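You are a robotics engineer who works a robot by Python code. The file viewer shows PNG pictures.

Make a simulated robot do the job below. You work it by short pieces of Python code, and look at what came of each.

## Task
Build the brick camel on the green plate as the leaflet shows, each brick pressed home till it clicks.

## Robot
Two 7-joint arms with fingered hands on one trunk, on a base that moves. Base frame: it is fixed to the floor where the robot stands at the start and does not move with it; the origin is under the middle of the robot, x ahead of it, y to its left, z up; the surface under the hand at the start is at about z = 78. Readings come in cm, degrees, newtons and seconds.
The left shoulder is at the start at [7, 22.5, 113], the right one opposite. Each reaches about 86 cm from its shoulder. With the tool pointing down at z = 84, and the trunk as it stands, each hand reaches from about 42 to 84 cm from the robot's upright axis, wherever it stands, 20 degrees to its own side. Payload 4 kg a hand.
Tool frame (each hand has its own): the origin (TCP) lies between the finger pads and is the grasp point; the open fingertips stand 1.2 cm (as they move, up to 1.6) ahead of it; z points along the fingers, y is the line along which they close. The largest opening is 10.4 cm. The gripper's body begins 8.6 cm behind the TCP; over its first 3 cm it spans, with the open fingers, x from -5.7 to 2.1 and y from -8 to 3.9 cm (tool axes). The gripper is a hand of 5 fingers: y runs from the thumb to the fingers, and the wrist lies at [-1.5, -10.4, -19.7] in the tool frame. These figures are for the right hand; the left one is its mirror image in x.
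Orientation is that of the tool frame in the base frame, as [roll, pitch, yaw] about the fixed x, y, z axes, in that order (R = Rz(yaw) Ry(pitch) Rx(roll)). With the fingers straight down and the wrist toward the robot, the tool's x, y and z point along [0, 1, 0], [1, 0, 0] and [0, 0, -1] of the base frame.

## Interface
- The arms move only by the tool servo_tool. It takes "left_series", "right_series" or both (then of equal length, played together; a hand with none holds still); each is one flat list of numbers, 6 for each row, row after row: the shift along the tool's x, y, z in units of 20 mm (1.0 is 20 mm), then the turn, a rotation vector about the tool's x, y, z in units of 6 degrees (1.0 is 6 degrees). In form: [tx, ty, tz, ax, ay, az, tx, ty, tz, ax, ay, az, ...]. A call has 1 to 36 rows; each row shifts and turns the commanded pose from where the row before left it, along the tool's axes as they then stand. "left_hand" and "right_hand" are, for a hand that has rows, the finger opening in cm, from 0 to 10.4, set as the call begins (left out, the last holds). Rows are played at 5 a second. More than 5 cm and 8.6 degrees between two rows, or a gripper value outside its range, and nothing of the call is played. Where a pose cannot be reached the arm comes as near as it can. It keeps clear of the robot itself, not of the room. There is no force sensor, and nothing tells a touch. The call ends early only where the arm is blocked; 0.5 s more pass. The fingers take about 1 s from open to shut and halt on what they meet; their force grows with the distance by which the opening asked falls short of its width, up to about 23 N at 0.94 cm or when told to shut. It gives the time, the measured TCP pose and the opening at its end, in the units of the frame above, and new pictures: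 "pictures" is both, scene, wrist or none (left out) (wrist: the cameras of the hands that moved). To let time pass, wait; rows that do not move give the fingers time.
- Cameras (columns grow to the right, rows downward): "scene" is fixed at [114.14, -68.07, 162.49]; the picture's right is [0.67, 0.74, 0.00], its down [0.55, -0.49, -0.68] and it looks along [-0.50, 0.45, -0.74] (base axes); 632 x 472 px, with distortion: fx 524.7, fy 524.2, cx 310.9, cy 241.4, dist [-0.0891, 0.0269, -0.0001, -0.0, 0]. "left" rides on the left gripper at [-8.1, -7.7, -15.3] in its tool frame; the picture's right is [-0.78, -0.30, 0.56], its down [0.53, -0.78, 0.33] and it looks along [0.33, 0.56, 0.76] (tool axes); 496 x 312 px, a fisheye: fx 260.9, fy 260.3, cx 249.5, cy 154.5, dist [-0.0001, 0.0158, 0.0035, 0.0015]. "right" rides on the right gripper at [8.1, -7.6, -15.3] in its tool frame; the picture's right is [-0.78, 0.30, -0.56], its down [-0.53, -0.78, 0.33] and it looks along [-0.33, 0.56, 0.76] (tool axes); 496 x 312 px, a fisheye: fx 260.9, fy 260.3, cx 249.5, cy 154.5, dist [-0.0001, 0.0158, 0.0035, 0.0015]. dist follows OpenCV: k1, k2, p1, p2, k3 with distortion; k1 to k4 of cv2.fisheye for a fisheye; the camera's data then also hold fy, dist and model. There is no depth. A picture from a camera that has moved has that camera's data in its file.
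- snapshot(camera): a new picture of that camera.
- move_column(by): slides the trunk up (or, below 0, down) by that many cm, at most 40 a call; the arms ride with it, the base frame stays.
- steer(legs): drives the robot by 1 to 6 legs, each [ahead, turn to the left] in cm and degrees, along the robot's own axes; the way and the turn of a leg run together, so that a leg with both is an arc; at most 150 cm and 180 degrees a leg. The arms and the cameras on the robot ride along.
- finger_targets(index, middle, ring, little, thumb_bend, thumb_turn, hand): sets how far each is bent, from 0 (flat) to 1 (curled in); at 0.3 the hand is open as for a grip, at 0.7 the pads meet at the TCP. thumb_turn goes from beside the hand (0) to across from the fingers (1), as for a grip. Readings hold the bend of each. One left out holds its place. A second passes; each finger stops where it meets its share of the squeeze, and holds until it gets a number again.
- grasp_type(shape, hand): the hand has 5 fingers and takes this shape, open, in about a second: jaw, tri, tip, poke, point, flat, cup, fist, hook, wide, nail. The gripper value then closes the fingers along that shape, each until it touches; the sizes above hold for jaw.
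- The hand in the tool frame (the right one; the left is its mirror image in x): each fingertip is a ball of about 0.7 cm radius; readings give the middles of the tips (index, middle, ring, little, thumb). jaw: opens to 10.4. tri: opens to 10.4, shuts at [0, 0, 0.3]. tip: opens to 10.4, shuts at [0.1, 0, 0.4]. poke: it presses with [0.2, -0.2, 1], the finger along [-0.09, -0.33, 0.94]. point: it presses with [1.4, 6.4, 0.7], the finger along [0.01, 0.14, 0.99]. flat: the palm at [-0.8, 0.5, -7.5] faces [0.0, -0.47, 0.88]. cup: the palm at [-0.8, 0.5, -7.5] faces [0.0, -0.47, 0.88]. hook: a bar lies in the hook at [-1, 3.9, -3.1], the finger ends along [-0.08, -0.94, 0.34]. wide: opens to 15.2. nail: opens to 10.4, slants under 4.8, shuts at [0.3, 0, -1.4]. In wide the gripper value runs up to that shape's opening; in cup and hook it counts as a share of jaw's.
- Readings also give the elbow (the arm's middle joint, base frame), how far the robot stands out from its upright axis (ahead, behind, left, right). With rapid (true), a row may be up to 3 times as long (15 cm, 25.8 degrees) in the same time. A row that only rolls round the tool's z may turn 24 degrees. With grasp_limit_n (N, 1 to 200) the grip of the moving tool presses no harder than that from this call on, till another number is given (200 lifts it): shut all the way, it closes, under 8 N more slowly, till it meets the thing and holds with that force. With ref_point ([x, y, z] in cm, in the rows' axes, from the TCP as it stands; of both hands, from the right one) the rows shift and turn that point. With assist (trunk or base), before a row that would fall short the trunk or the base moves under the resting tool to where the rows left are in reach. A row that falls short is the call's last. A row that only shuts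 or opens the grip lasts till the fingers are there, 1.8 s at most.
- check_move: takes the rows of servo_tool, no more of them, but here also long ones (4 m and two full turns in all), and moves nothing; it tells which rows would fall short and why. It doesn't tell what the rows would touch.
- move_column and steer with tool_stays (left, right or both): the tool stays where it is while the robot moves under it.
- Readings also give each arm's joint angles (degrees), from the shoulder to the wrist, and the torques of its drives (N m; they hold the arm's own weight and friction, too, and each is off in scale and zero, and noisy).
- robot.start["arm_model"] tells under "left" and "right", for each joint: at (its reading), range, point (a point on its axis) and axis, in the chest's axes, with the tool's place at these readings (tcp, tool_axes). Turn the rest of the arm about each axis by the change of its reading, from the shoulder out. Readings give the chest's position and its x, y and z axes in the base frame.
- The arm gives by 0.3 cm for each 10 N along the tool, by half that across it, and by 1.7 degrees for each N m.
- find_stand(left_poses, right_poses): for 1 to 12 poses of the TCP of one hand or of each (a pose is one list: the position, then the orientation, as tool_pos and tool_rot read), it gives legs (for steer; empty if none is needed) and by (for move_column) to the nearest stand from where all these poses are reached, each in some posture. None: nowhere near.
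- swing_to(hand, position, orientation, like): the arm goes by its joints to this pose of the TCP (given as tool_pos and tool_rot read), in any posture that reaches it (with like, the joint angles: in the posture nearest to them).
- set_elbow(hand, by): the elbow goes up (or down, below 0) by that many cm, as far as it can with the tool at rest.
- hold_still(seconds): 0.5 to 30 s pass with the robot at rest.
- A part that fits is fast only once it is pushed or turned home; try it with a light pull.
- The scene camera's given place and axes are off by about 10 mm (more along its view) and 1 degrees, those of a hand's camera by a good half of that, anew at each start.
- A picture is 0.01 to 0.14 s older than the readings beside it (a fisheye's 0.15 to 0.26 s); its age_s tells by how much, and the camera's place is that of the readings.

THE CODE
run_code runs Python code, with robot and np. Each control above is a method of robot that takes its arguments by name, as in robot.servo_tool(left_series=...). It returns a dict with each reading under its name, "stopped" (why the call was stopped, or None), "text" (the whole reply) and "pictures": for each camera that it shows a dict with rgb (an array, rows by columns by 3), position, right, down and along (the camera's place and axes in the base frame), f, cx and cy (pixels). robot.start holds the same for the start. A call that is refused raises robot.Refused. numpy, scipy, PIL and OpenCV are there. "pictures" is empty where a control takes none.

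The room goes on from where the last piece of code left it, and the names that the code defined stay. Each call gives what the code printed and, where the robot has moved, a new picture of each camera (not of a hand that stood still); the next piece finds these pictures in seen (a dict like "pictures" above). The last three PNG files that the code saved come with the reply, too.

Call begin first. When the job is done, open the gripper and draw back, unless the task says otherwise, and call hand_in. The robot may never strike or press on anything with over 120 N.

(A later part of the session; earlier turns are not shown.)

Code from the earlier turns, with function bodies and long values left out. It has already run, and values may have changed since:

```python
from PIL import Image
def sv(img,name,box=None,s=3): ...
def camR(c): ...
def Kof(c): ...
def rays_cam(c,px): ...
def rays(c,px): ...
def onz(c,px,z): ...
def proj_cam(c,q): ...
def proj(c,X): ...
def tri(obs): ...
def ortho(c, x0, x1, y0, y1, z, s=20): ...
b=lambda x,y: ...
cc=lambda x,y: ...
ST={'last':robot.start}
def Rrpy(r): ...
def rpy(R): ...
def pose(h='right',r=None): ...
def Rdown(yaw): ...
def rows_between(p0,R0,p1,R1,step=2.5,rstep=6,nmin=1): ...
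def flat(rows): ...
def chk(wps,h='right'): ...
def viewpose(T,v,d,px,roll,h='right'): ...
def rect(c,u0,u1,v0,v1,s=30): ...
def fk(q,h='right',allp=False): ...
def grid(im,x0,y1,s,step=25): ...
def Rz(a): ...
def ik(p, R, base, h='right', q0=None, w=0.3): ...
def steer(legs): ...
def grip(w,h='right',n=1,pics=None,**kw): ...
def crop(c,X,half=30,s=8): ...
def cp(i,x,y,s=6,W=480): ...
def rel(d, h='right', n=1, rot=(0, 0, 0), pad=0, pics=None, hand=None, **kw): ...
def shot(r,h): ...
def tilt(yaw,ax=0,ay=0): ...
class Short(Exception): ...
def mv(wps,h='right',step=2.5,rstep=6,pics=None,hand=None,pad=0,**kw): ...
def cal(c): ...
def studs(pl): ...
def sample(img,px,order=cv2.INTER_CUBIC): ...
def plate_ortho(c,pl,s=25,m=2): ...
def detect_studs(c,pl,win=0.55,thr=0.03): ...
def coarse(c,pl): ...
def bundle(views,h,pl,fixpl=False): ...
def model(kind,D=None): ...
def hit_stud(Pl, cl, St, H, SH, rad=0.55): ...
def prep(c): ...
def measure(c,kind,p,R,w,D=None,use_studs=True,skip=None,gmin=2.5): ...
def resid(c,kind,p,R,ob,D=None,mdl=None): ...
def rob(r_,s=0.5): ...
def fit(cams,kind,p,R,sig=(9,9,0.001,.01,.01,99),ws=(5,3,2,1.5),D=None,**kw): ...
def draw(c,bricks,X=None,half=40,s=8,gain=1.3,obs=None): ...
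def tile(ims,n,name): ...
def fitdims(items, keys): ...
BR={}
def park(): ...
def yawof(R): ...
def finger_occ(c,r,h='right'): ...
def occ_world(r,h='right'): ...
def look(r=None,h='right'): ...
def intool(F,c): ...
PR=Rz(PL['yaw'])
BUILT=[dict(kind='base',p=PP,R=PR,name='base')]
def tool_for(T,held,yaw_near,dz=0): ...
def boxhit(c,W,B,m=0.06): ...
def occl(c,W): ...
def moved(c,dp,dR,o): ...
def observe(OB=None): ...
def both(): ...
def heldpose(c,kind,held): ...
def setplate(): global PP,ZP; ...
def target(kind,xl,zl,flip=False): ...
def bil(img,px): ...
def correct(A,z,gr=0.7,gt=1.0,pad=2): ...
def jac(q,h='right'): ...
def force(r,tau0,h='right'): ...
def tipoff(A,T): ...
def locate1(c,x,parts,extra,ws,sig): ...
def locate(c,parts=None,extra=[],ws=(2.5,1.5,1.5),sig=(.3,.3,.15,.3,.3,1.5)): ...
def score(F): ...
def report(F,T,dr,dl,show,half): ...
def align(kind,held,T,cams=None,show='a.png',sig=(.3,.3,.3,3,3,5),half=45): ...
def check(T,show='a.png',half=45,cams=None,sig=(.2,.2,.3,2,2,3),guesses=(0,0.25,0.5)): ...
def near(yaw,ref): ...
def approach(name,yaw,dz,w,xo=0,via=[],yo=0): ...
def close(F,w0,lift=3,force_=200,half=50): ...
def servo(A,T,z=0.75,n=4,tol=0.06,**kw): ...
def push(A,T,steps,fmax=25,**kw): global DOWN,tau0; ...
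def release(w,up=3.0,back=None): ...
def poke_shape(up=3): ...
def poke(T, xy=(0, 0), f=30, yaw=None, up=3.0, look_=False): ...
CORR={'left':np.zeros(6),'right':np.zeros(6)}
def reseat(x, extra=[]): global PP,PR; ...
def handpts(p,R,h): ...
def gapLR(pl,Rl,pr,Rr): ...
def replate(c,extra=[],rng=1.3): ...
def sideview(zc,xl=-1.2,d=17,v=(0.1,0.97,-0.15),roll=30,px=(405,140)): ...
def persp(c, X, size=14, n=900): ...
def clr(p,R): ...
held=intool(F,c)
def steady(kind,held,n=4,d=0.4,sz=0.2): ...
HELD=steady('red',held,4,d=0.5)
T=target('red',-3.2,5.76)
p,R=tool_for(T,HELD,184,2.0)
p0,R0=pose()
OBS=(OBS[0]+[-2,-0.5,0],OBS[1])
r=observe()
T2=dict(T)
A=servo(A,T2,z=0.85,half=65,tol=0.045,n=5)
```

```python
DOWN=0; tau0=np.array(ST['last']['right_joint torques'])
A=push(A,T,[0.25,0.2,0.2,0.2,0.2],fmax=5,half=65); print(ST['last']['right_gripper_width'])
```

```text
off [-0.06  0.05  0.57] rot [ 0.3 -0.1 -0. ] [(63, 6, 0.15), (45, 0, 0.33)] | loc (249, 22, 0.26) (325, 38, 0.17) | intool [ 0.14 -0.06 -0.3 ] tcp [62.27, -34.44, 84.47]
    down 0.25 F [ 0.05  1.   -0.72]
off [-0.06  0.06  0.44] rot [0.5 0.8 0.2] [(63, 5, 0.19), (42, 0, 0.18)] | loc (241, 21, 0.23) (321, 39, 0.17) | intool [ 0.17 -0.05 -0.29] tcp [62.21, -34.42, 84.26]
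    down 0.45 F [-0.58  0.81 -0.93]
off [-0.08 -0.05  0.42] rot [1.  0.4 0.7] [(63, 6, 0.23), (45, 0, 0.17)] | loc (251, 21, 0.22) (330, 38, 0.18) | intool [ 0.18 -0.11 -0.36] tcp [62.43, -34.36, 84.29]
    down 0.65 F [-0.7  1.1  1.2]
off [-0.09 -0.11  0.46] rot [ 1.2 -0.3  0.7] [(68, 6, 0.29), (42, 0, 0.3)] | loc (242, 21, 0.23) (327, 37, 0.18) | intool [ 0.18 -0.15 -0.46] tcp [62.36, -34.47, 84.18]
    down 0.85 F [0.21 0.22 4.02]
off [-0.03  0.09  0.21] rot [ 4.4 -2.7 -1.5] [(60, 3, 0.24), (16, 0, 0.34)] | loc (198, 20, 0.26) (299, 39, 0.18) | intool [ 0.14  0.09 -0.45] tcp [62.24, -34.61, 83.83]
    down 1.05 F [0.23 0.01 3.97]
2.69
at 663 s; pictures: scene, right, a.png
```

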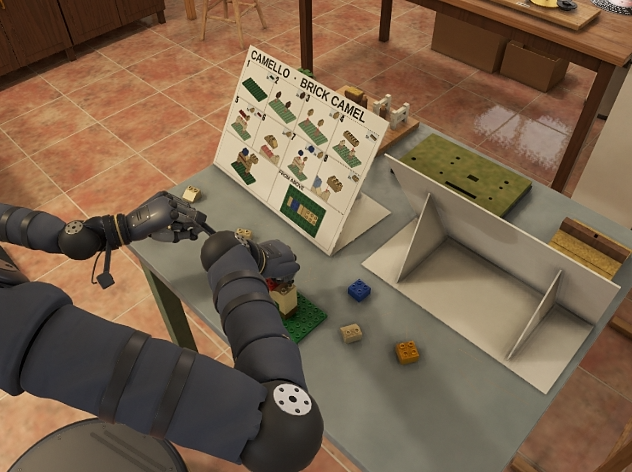

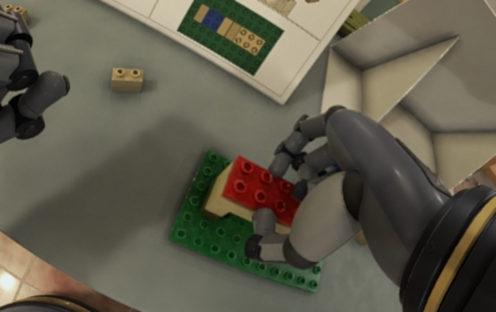

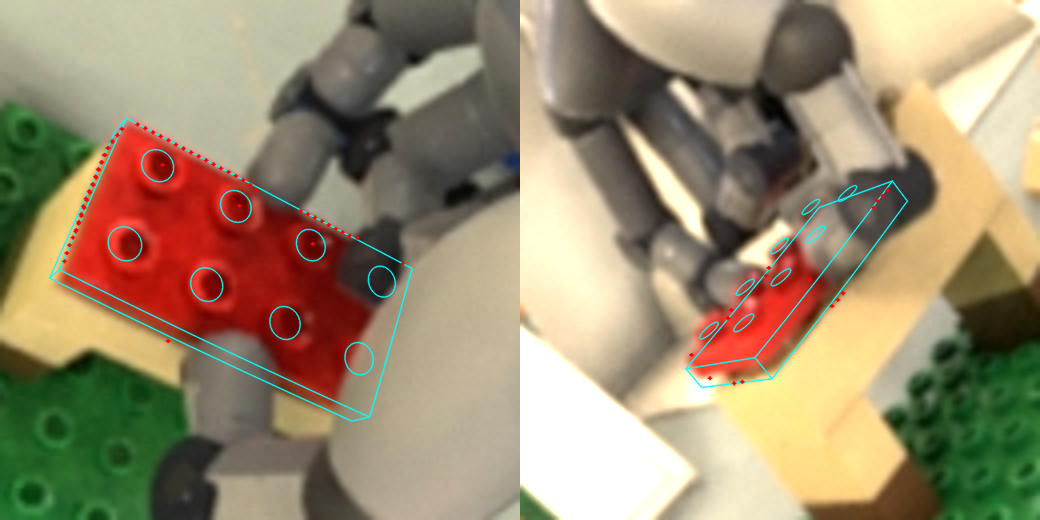

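```python
rel([0,0,0.15],pad=1); grip(4.4,n=6,grasp_limit_n=5); rel([0,0,4.5],n=6,pad=2)
r=mv([(pose()[0]+[2,0,1],Rdown(190))],pad=2)
c=look(); replate(c,[T]); A=check(T,half=65,guesses=(0,0.3,0.45)); print(A['dr']['corr'],A['dl']['corr'])
Image.fromarray(persp(A['dl'],T['p'],9,800)).save('b.png')
```

```text
plate [ 65.41 -34.41  77.79] 3.58
   shift 0.0 0.05 -0.5 score 5.2
off [-0.06 -0.09  0.42] rot [ 0.7  0.  -0. ] [(102, 8, 0.26), (67, 0, 0.24)] | loc (205, 26, 0.24) (308, 39, 0.19) | intool [2.06 0.23 4.76] tcp [64.22, -34.6, 89.52]
[ 0.05  0.07 -0.15  0.42 -0.15 -0.06] [-0.15 -0.03 -0.08  0.54  0.18  0.02]
at 670 s; pictures: scene, right, a.png, b.png
```

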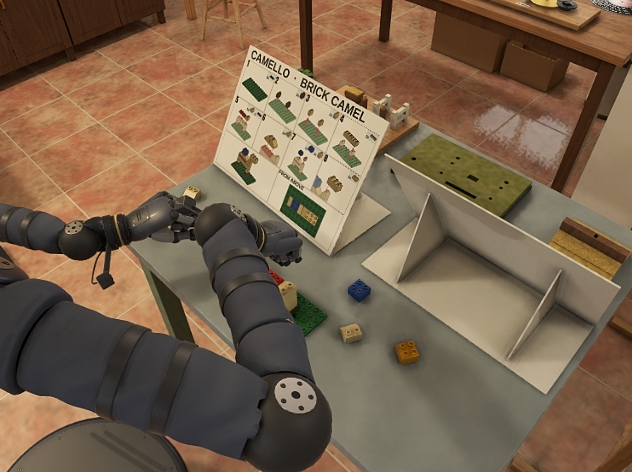

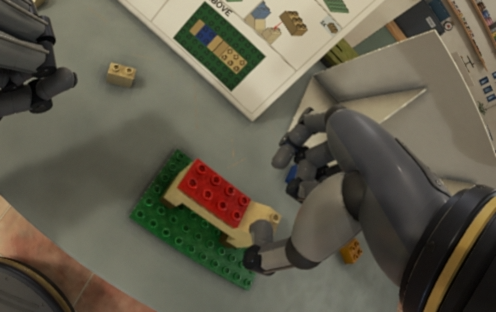

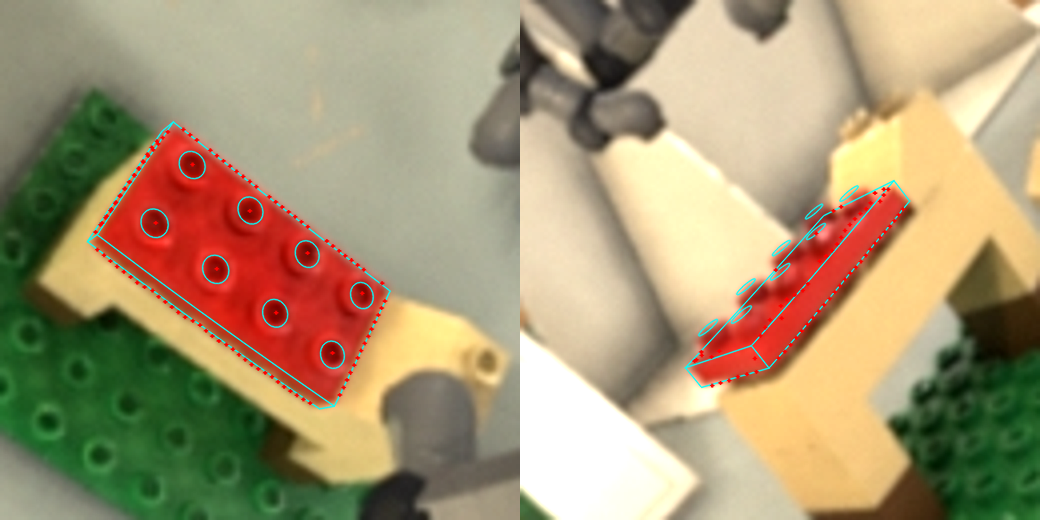

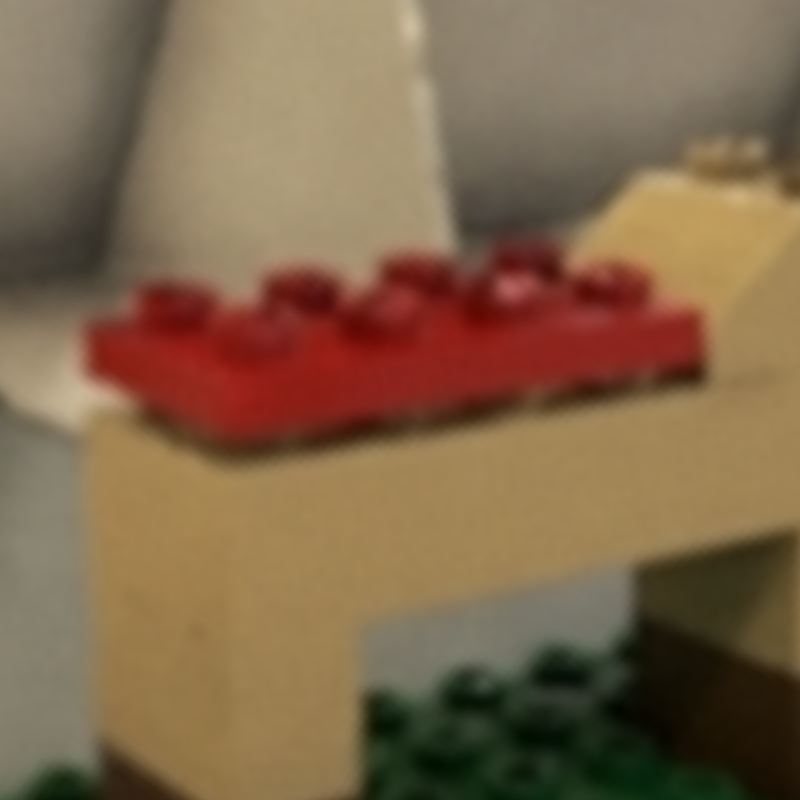

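```python
def poke(T,xy=(0,0),f=30,yaw=None,up=3.0,lift=True,h0=0.0,show=None):
    H=model(T['kind'])[3]; yaw=yaw or yawof(pose()[1]); R=Rdown(yaw); X=T['p']+PR@[xy[0],xy[1],H+0.45+h0]
    tip=np.array(ST['last']['right_fingertips'][0]); p0=pose()[0]; g=X+[0,0,0.7+1.0]-R@tip
    r=mv([(np.r_[g[:2],max(p0[2],g[2]+0.5)],R),(g,R)],step=1.5,pics='wrist',pad=3)
    d=locate(look(r),extra=[T]); tip=np.array(r['right_fingertips'][0]); o=d['tp']+d['tR']@tip-X
    r=rel([-o[0],-o[1],1.15-o[2]],n=2,pad=2); global tau0,DOWN; tau0=np.array(r['right_joint torques']); DOWN=0; log=[]
    while DOWN<4.5:
        r=rel([0,0,-0.25],n=1,pad=0); DOWN+=0.25; F_=force(r,tau0); log.append((round(F_[2]),r['right_tool_pos'][2]))
        if F_[2]>f or r['stopped']: break
    print('poke',o,d['lq'],log,F_,r['right_fingertips'][0])
    if lift: rel([0,0,DOWN],n=8); rel([0,0,up],n=3,pad=2)
poke_shape(up=0.5)
poke(T,(0,0),f=12,yaw=190,lift=False,h0=0.4)
A=check(T,half=65,guesses=(0,0.3,0.45)); Image.fromarray(persp(A['dl'],T['p'],9,700)).save('b.png')
```

```text
poke [-0.12 -0.03  1.6 ] (246, 29, 0.26) [(2, 86.84), (3, 86.78), (4, 86.46), (4, 86.28), (9, 86.26), (13, 86.29)] [ 0.22  0.77 12.69] [0.26, -0.23, 0.26]
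off [-0.1  -0.13  0.41] rot [-0.5  0.1 -0.7] [(82, 4, 0.39), (65, 0, 0.31)] | loc (233, 30, 0.25) (311, 38, 0.2) | intool [ 0.36 -0.1   1.78] tcp [62.55, -34.41, 86.44]
at 680 s; pictures: scene, right, a.png, b.png
```

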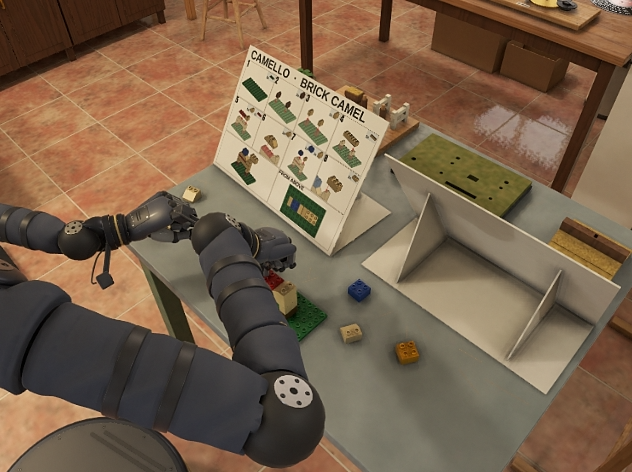

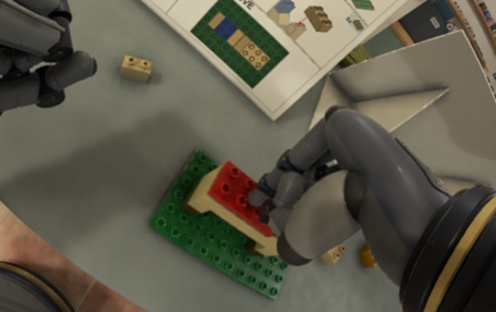

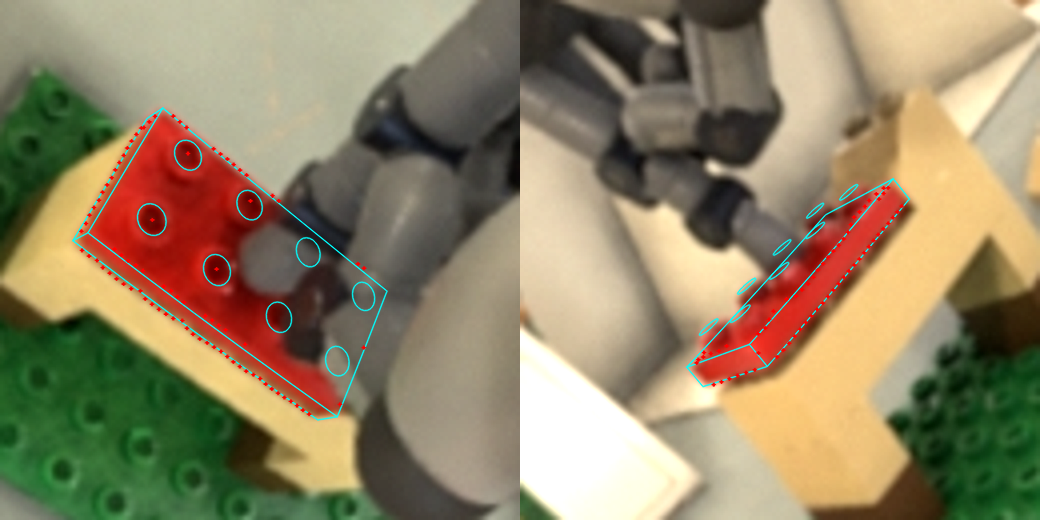

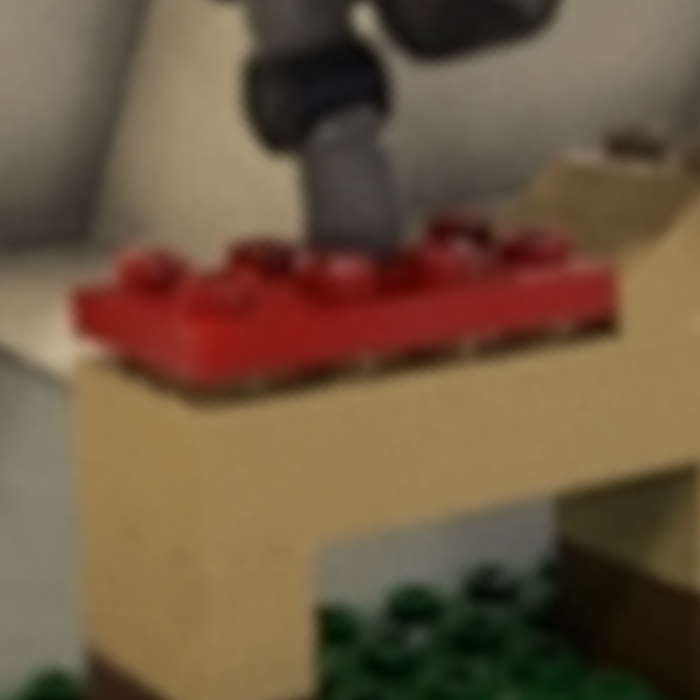

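```python
r=rel([0,0,0.5],n=2,pad=2); DOWN-=0.5; print(force(r,tau0))
for i in range(3):
    r=rel(PR@[0.09,0.11,0],n=2,pad=2); A=check(T,half=65,guesses=(0.25,0.42)); print(force(r,tau0),A['dl']['corr'])
    if A['e'][2]<0.36 or (A['e'][0]>-0.03 and A['e'][1]>-0.04): break
Image.fromarray(persp(A['dl'],T['p'],9,700)).save('b.png')
```

```text
[ 1.02 -3.33  8.46]
off [-0.09 -0.19  0.47] rot [ 0.4 -0.2 -0.4] [(72, 4, 0.23), (67, 0, 0.3)] | loc (227, 31, 0.23) (313, 37, 0.2) | intool [ 0.41 -0.13  1.67] tcp [62.68, -34.45, 86.4]
[-0.35 -2.45  7.73] [-0.14 -0.18 -0.17  0.51  0.07 -0.06]
off [-0.09 -0.16  0.43] rot [-1.7 -0.1 -1. ] [(89, 4, 0.5), (68, 0, 0.18)] | loc (284, 29, 0.26) (308, 39, 0.18) | intool [ 0.38 -0.05  1.78] tcp [62.61, -34.55, 86.42]
[-0.24 -1.44  3.57] [-0.34 -0.24 -0.13  0.58  0.16 -0.7 ]
off [-0.06 -0.02  0.4 ] rot [-0.1  0.2 -0.1] [(67, 4, 0.27), (62, 0, 0.3)] | loc (202, 26, 0.34) (318, 37, 0.2) | intool [0.34 0.04 1.85] tcp [62.69, -34.23, 86.37]
[-0.7  -0.53  7.63] [-0.4  -0.51 -0.16  0.44  0.09 -0.67]
at 688 s; pictures: scene, a.png, b.png
```

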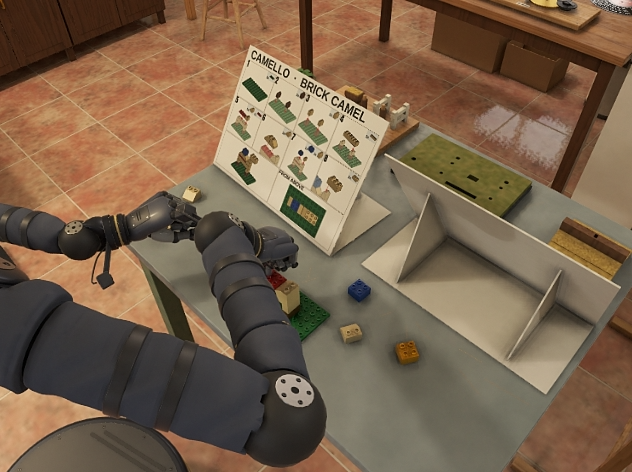

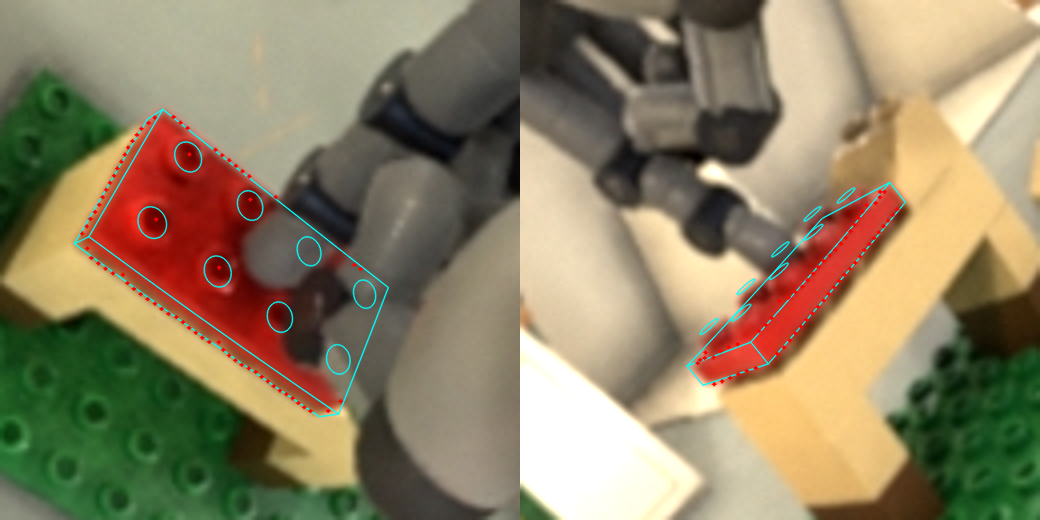

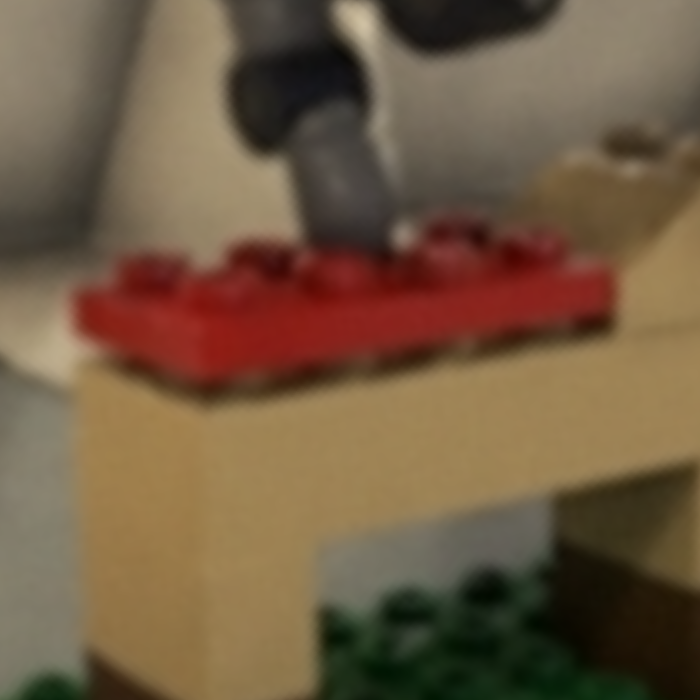

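```python
log=[]
for i in range(9):
    r=rel([0,0,-0.25],n=1,pad=0); DOWN+=0.25; F_=force(r,tau0); log.append((round(F_[2]),r['right_tool_pos'][2]))
    if F_[2]>33: break
print(log,F_,r['right_fingertips'][0])
cams=both(); replate(cams[0],[T]); A=check(T,half=65,cams=cams,guesses=(0,0.25,0.42)); print(A['dl']['corr']); Image.fromarray(persp(A['dl'],T['p'],9,700)).save('b.png')
```

```text
[(7, 86.32), (8, 86.14), (12, 86.09), (15, 85.92), (19, 85.87), (20, 85.76), (21, 85.6), (24, 85.61), (26, 85.45)] [ 3.51  4.51 26.41] [0.45, -1.18, -0.43]
plate [ 65.68 -34.74  77.79] 5.58
   shift 0.25 -0.35 2.0 score 5.8
off [-0.04 -0.04  0.03] rot [-0.1  0.3  0.1] [(71, 6, 0.13), (67, 0, 0.08)] | loc (310, 29, 0.29) (308, 38, 0.19) | intool [ 0.53 -1.16  1.23] tcp [62.79, -33.78, 85.46]
[-0.07 -0.33  0.05  0.58  0.18  0.25]
at 695 s; pictures: scene, right, a.png, b.png
```

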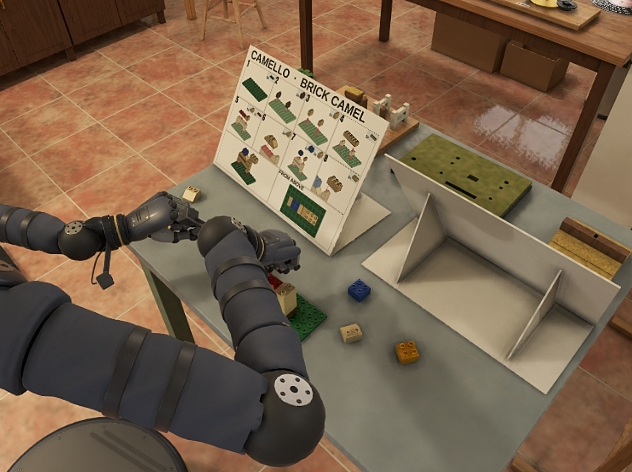

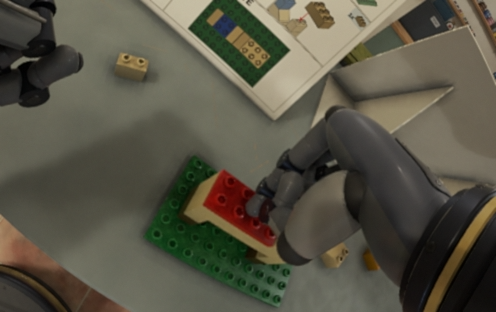

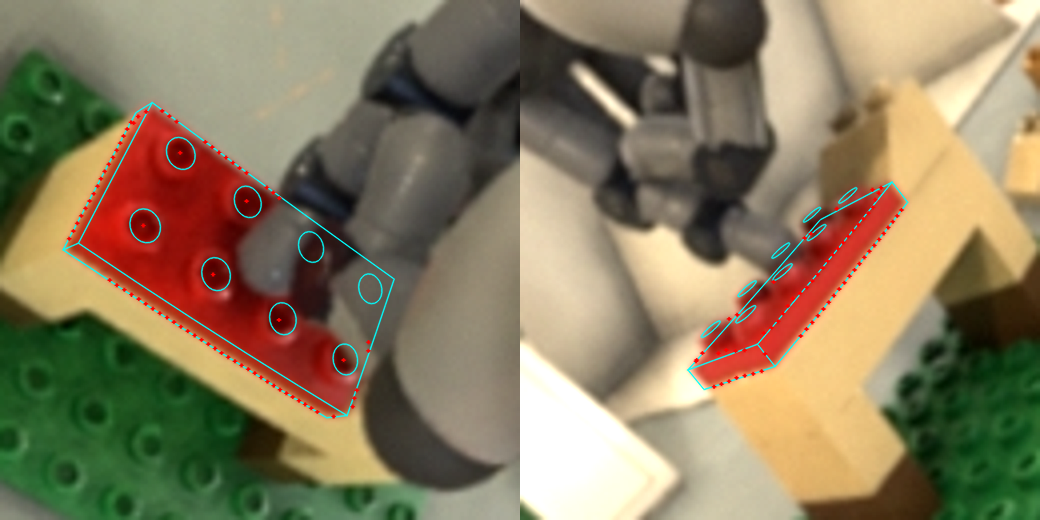

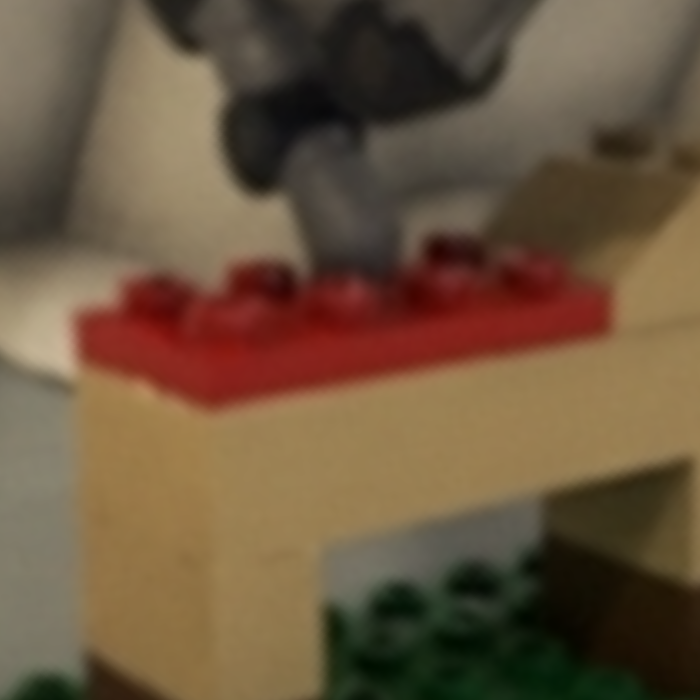

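```python
rel([0.1,-0.5,DOWN],n=8); rel([0,0,3.5],n=3,pad=2)
r=mv([(pose()[0]+[3,0,1],Rdown(200))],pad=2)
cams=both(); replate(cams[0],[T]); A=check(T,half=65,cams=cams,guesses=(0,0.25)); print(A['dl']['corr']); Image.fromarray(persp(A['dl'],T['p']+[1,0,-1],13,800)).save('b.png')
```

```text
plate [ 65.8  -34.38  77.79] 5.08
   shift 0.15 0.35 -0.5 score 6.1
off [ 0.   -0.02  0.05] rot [-0.2  0.3  0. ] [(38, 8, 0.06), (50, 0, 0.45)] | loc (289, 31, 0.19) (309, 36, 0.19) | intool [3.02 1.14 7.65] tcp [65.83, -34.73, 91.92]
[-0.02  0.05 -0.2   0.49  0.16  0.37]
at 700 s; pictures: scene, right, a.png, b.png
```

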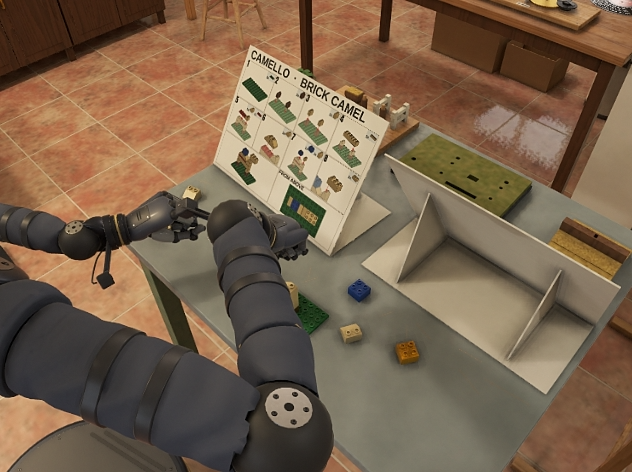

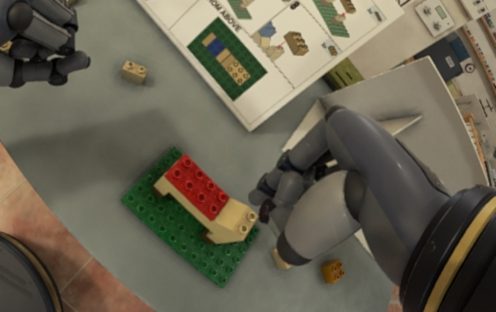

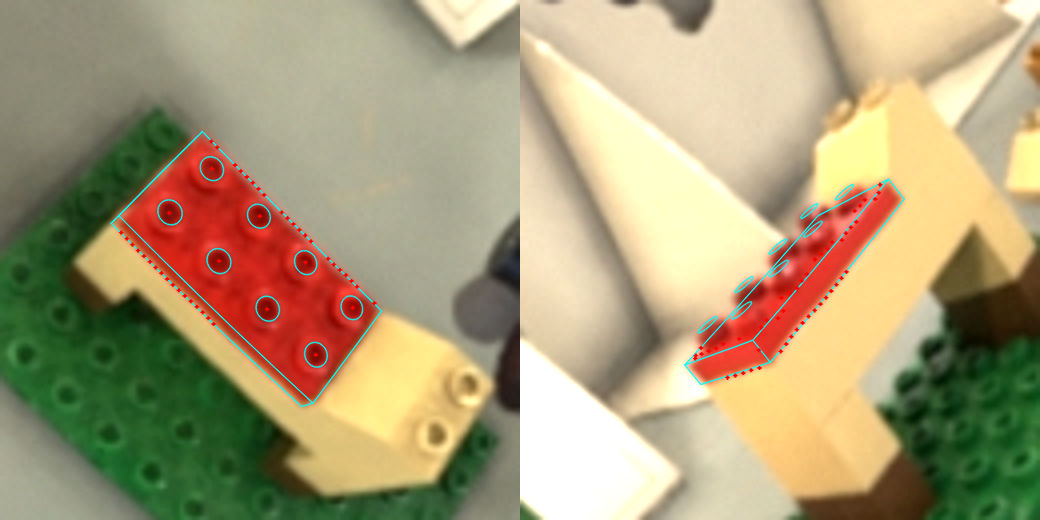

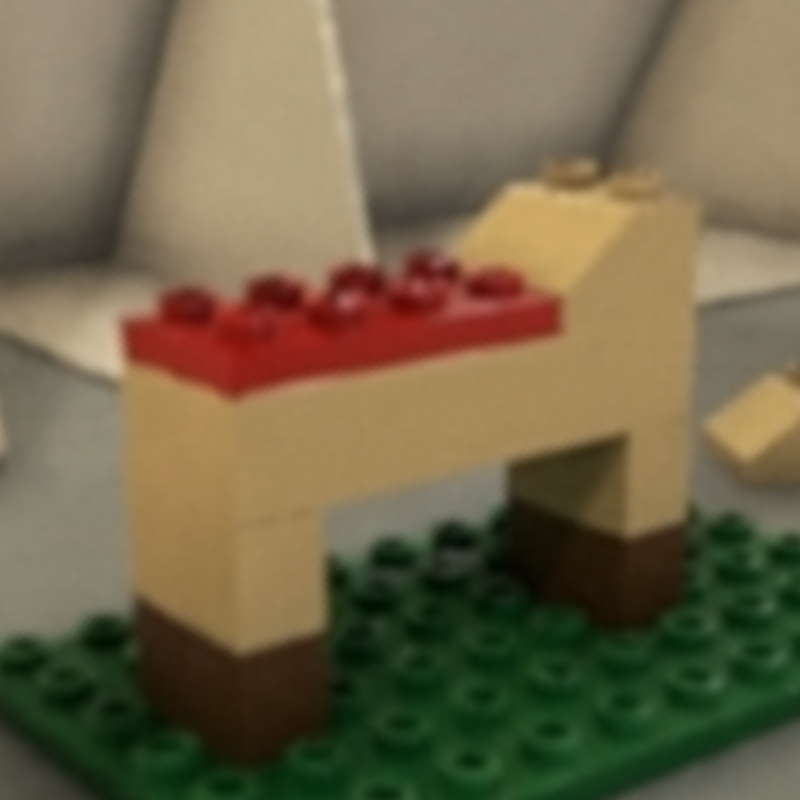

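```python
T['name']='red'; BUILT.append(T)
r=mv([((74,-33,95),Rdown(240))])
ST['last']=robot.grasp_type(shape='tri',hand='right'); grip(5.2,n=2,grasp_limit_n=14)
BR['s3'].update(p=np.array([79.0,-28.6,77.79]),R=Rz(-25.2))
print(chk([((78,-30,92),Rdown(300)),((79,-28.6,88),Rdown(334.8)),((79,-28.6,79.2),Rdown(334.8))])[:300])
F=approach('s3',334.8,1.45,5.2,xo=0.15,via=[((78,-30,92),Rdown(300)),((79,-28.6,88),Rdown(334.8))])
```

```text
err [ 0.18  0.05 -0.37] [ 0.04 -0.14  0.2 ]
every row is in reach
right fingertips at the last pose, as now bent (base frame): [[78.2, -32.0, 79.0], [76.6, -31.3, 79.0], [76.9, -27.0, 85.0], [75.9, -26.4, 85.5], [80.3, -25.7, 79.0]]
[ 78.9  -28.95  77.79] -24.7 [(84, 2, 0.19)] intool [-0.    0.09  6.63]
[ 78.93 -28.75  77.79] -24.9 [(93, 2, 0.21)] intool [-0.08  0.03  3.81]
[ 78.93 -28.86  77.79] -25.4 [(103, 2, 0.17)] intool [-0.21  0.02  1.48]
[55.9, 47.4, -63.8, 40.0, 95.2, -104.4, -147.1]
at 712 s; pictures: scene, right, a.png
```

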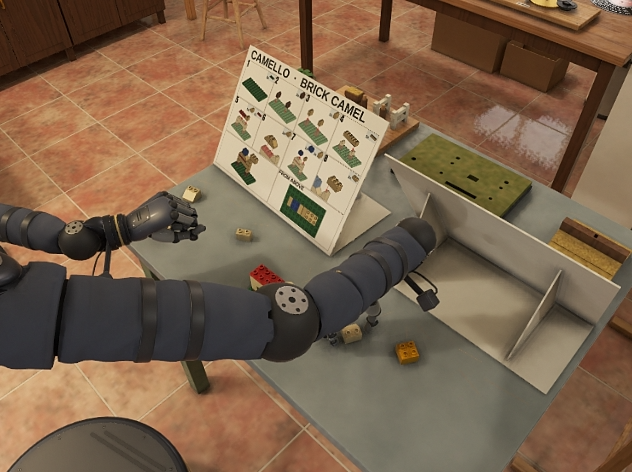

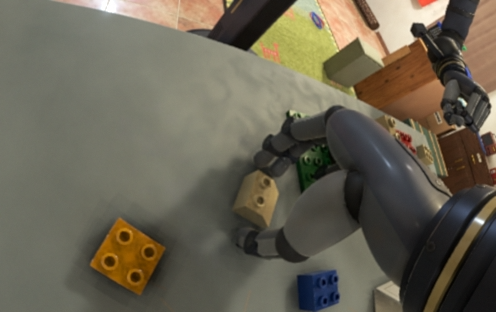

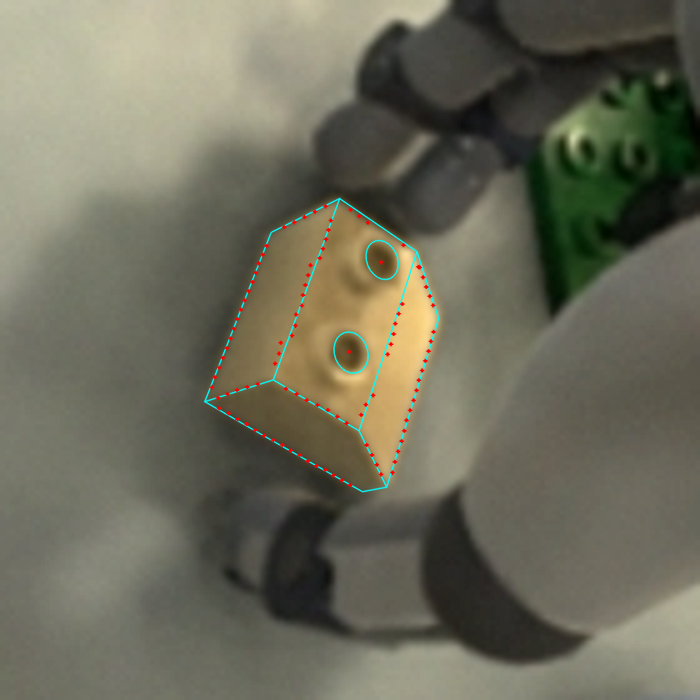

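```python
HELD=close(F,4.0,force_=14,half=60,lift=4); Image.open('a.png').save('b.png')
T=target('slope',-1.6,6.4,flip=True)
p,R=tool_for(T,HELD,184,2.2); print(p,rpy(R))
r=mv([((79,-29,88),Rdown(330)),((77,-31,92),Rdown(280)),((70,-33,92.5),Rdown(225)),(np.r_[p[:2],92.5],R),(p,R)],pad=2); print(r['right_joint angles'])
A=align('slope',HELD,T,half=60)
A=servo(A,T,half=60,tol=0.05)
```

```text
2.63 [[0.96, 1.98, 0.36], [-0.94, 2.04, 0.47], [-2.53, -0.57, -6.43], [-3.71, -0.5, -7.05], [-0.03, -2.11, 0.29]]
[(69, 2, 0.13)] [-0.21  0.01  1.5 ] [-179.9    -0.1     0.05]
2.64 [(71, 2, 0.16)] [-0.21  0.01  1.52] [-179.12   -0.52   -0.58]
[ 64.01 -34.57  88.55] [ 179.13   -0.53 -175.5 ]
[38.2, 70.4, -58.6, 126.9, 29.8, -71.7, 75.5]
off [ 0.19 -0.23  2.14] rot [0.8 0.7 1.1] [(66, 2, 0.14), (34, 0, 0.48)] | loc (258, 37, 0.28) (346, 38, 0.23) | intool [-0.27  0.04  1.57] tcp [64.11, -34.57, 88.61]
off [-0.07 -0.08  0.62] rot [-0.2 -0.5 -1. ] [(65, 2, 0.19), (36, 0, 0.18)] | loc (299, 34, 0.31) (335, 37, 0.19) | intool [-0.24 -0.02  1.51] tcp [63.79, -34.43, 87.1]
off [-0.    0.02  0.71] rot [-0.1 -0.5 -0.3] [(66, 2, 0.17), (36, 0, 0.36)] | loc (268, 35, 0.29) (334, 38, 0.2) | intool [-0.26 -0.01  1.54] tcp [63.92, -34.23, 87.02]
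at 726 s; pictures: scene, right, b.png, a.png
```

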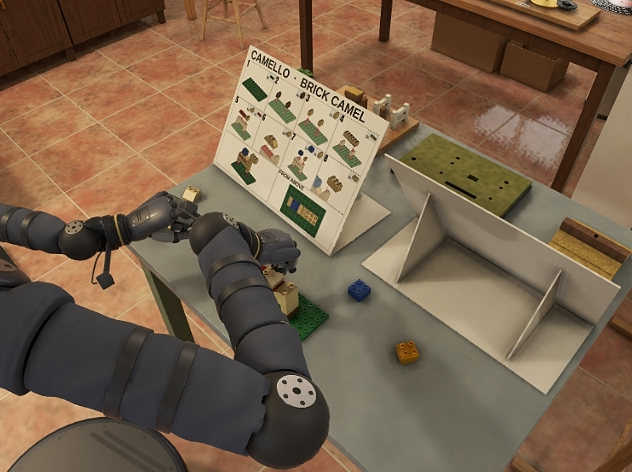

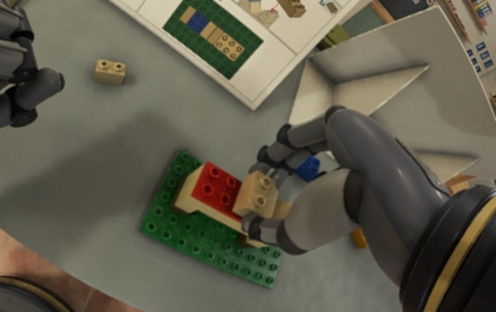

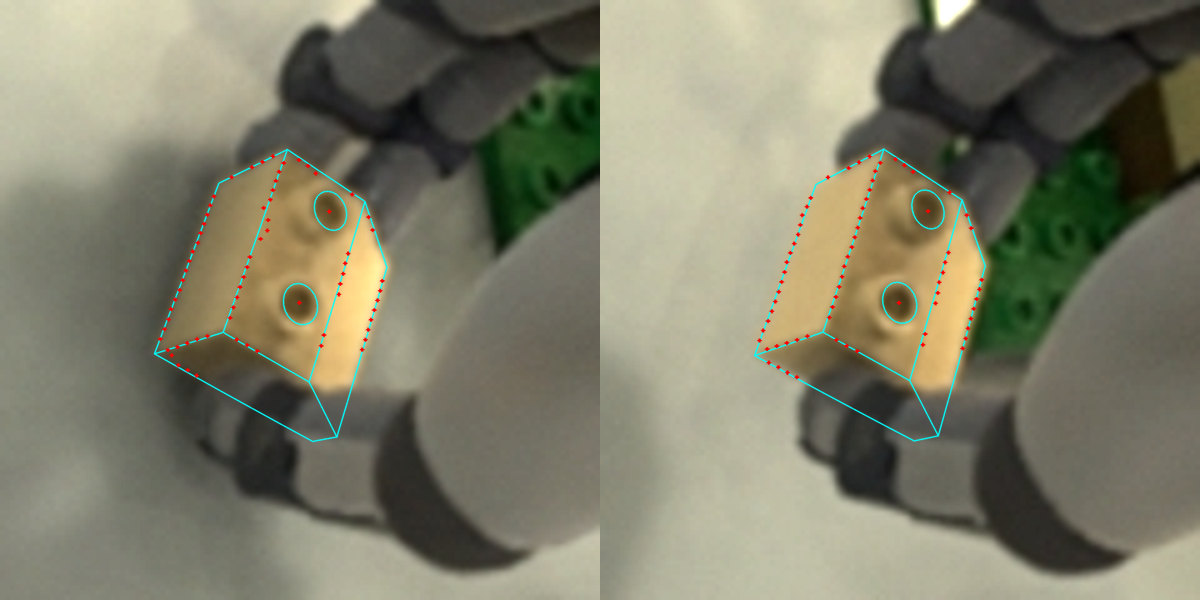

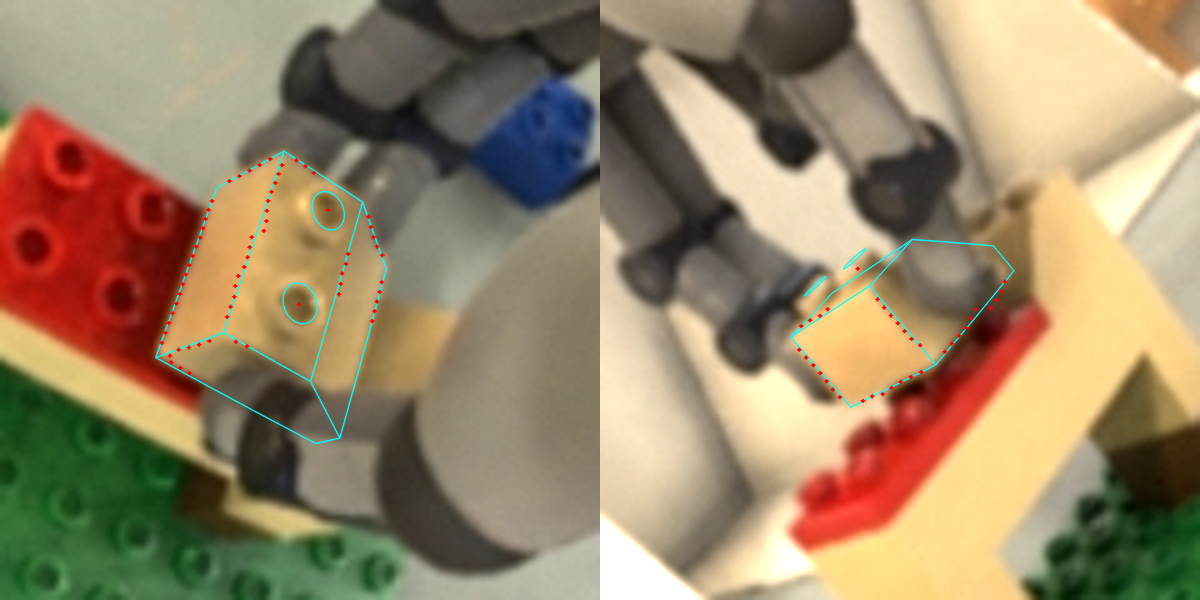

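```python
DOWN=0; tau0=np.array(ST['last']['right_joint torques'])
A=push(A,T,[0.35,0.3,0.3,0.3,0.3,0.3],fmax=15,half=60)
```

```text
off [0.02 0.07 0.42] rot [-0.2  0.9  0.2] [(63, 2, 0.15), (29, 0, 0.27)] | loc (262, 34, 0.28) (332, 38, 0.2) | intool [-0.26  0.01  1.54] tcp [63.85, -34.35, 86.64]
    down 0.35 F [-0.34  1.65 -0.2 ]
off [0.16 0.2  0.06] rot [ 2.2 -1.  -0.9] [(51, 2, 0.21), (28, 0, 0.19)] | loc (245, 33, 0.26) (327, 37, 0.2) | intool [-0.37  0.2   1.77] tcp [63.86, -34.52, 86.55]
    down 0.65 F [1.47 0.11 3.31]
at 728 s; pictures: scene, right, a.png
```

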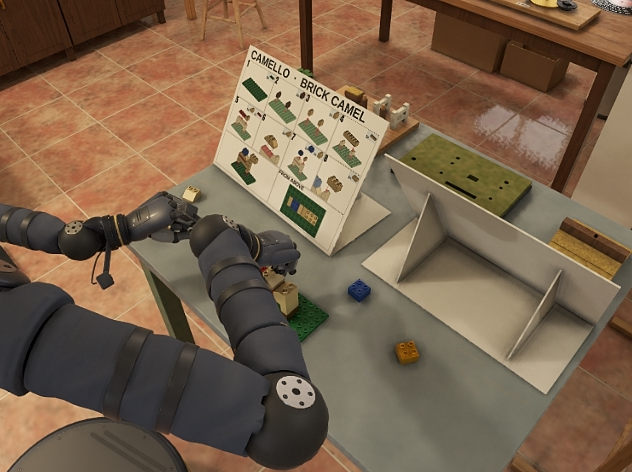

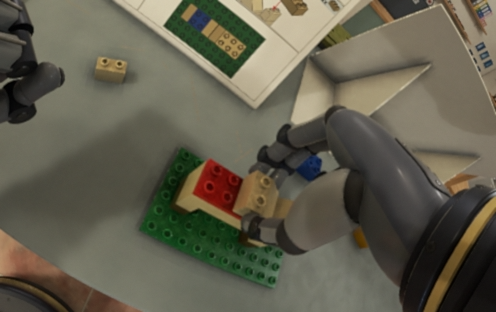

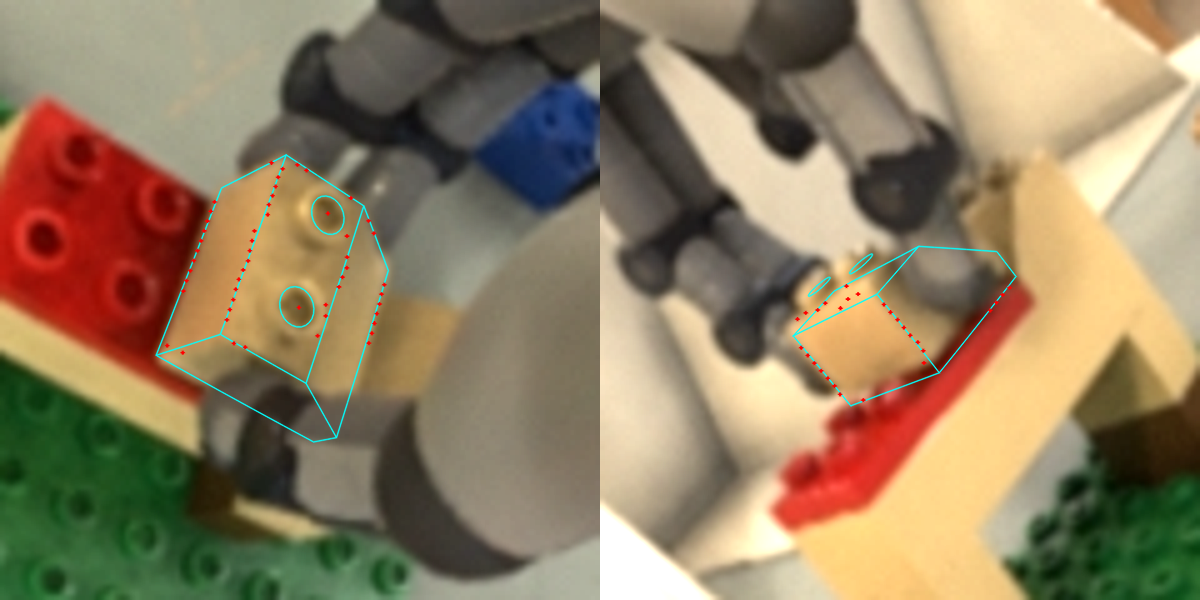

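```python
A['held']=(np.array([-0.26,0.0,1.51]),HELD[1])
A=align('slope',A['held'],T,half=60,sig=(.05,.05,.05,1,1,2))
A=push(A,T,[0.3,0.3,0.3,0.3],fmax=14,half=60,sig=(.05,.05,.05,1,1,2))
Image.fromarray(persp(A['dl'],T['p'],9,700)).save('b.png')
```

```text
off [ 0.02 -0.03  0.35] rot [ 0.4 -0.9 -1. ] [(67, 2, 0.19), (34, 0, 0.17)] | loc (238, 33, 0.28) (329, 38, 0.17) | intool [-0.23 -0.01  1.47] tcp [63.86, -34.51, 86.55]
off [ 0.03 -0.02  0.32] rot [ 0.2 -1.4 -1. ] [(61, 2, 0.17), (33, 0, 0.25)] | loc (235, 35, 0.26) (334, 37, 0.21) | intool [-0.24 -0.02  1.45] tcp [63.92, -34.49, 86.64]
    down 0.95 F [ 1.24 -0.85  7.63]
off [ 0.03 -0.02  0.26] rot [ 0.3 -3.1 -0.6] [(67, 2, 0.21), (33, 0, 0.26)] | loc (254, 34, 0.27) (330, 37, 0.16) | intool [-0.26 -0.04  1.4 ] tcp [63.94, -34.29, 86.48]
    down 1.25 F [ 1.17 -1.41  9.09]
off [ 0.02 -0.04  0.07] rot [-0.1 -2.7 -1.1] [(50, 2, 0.13), (24, 0, 0.25)] | loc (236, 34, 0.25) (327, 38, 0.19) | intool [-0.26 -0.04  1.41] tcp [63.87, -34.4, 86.23]
    down 1.55 F [ 1.8   0.67 10.76]
off [ 0.03 -0.02  0.01] rot [-0.3 -0.6 -0.6] [(49, 2, 0.15), (24, 0, 0.14)] | loc (238, 34, 0.3) (324, 37, 0.18) | intool [-0.27 -0.05  1.34] tcp [63.91, -34.39, 86.18]
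    down 1.85 F [ 2.07  0.91 14.02]
at 733 s; pictures: scene, right, a.png, b.png
```

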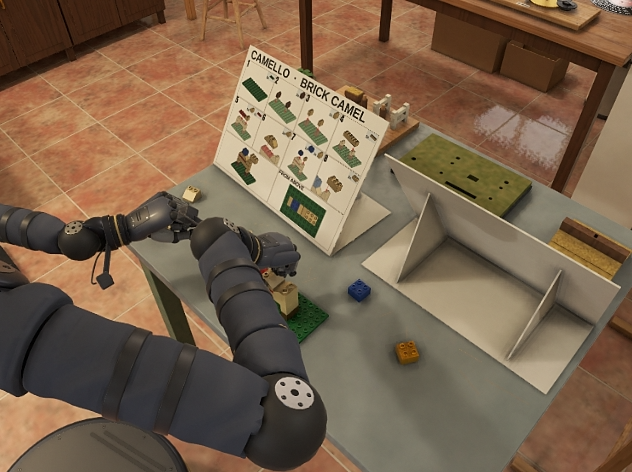

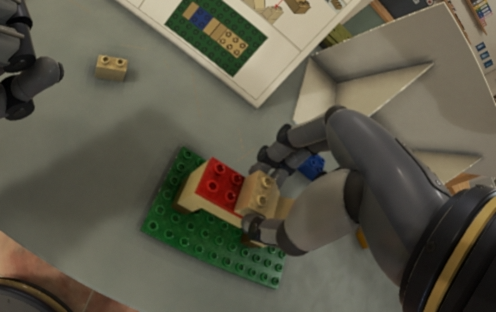

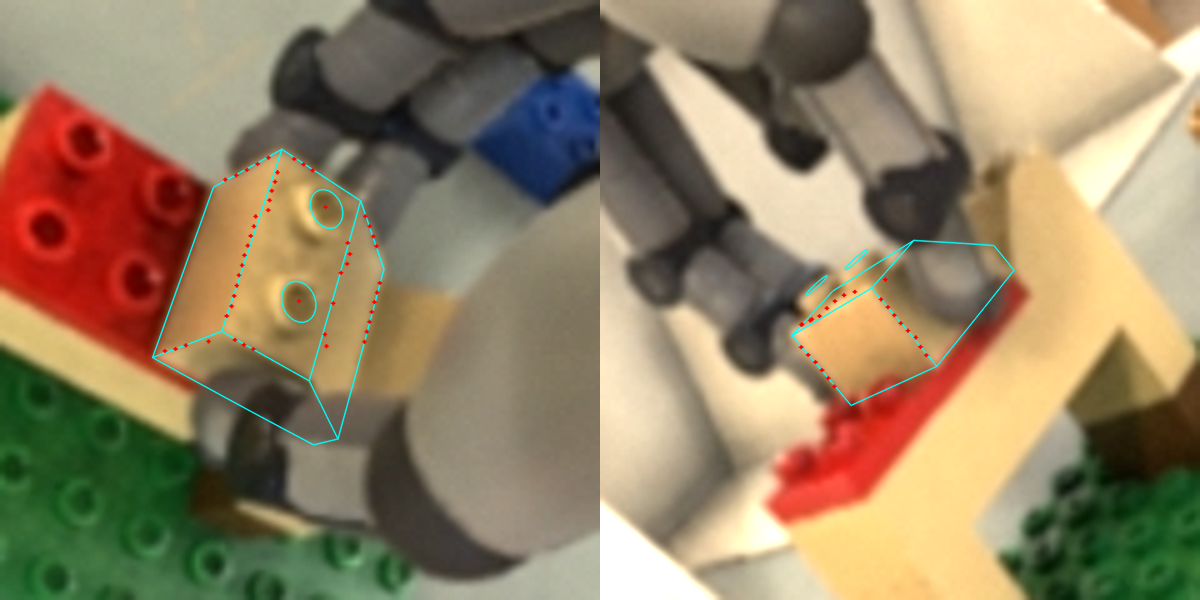

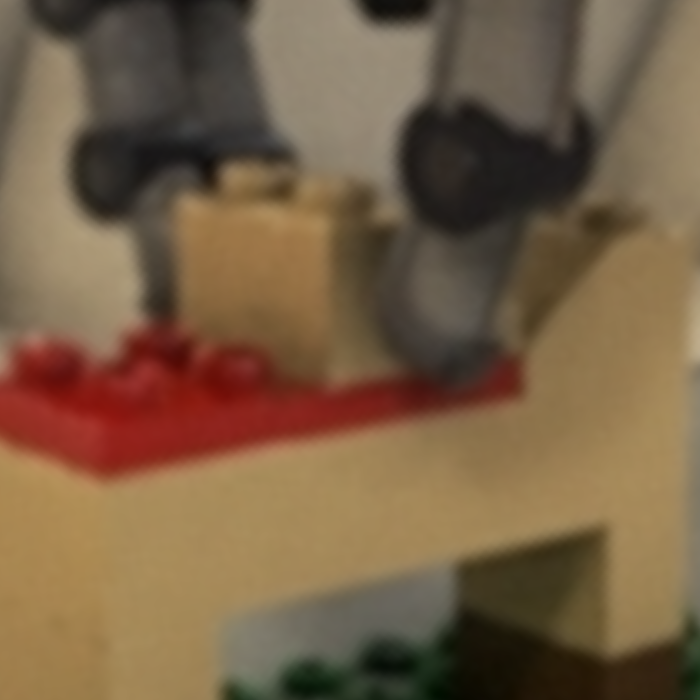

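```python
release(4.8,back=0.65,up=4.5); cams=both(); replate(cams[0],[T]); A=check(T,half=60,cams=cams); Image.fromarray(persp(A['dl'],T['p']+[0,0,-1],12,700)).save('b.png')
if A['e'][2]<0.12:
    T['name']='humpB'; BUILT.append(T)
    r=park()
    F=approach('s2',286.5,1.45,5.2,xo=-0.05,via=[((58,-34,92),Rdown(215)),((40,-32,90),Rdown(270))])
```

```text
F after unloading [ 2.39 -0.58  7.13]
plate [ 65.7  -34.39  77.79] 5.08
   shift -0.1 0.0 0.0 score 4.8
off [-0.04 -0.02  0.22] rot [ 1.  -0.4 -0. ] [(76, 2, 0.18), (23, 0, 0.24)] | loc (259, 34, 0.32) (328, 37, 0.2) | intool [-0.21 -0.06  5.26] tcp [63.85, -34.54, 90.32]
at 738 s; pictures: scene, right, a.png, b.png
```

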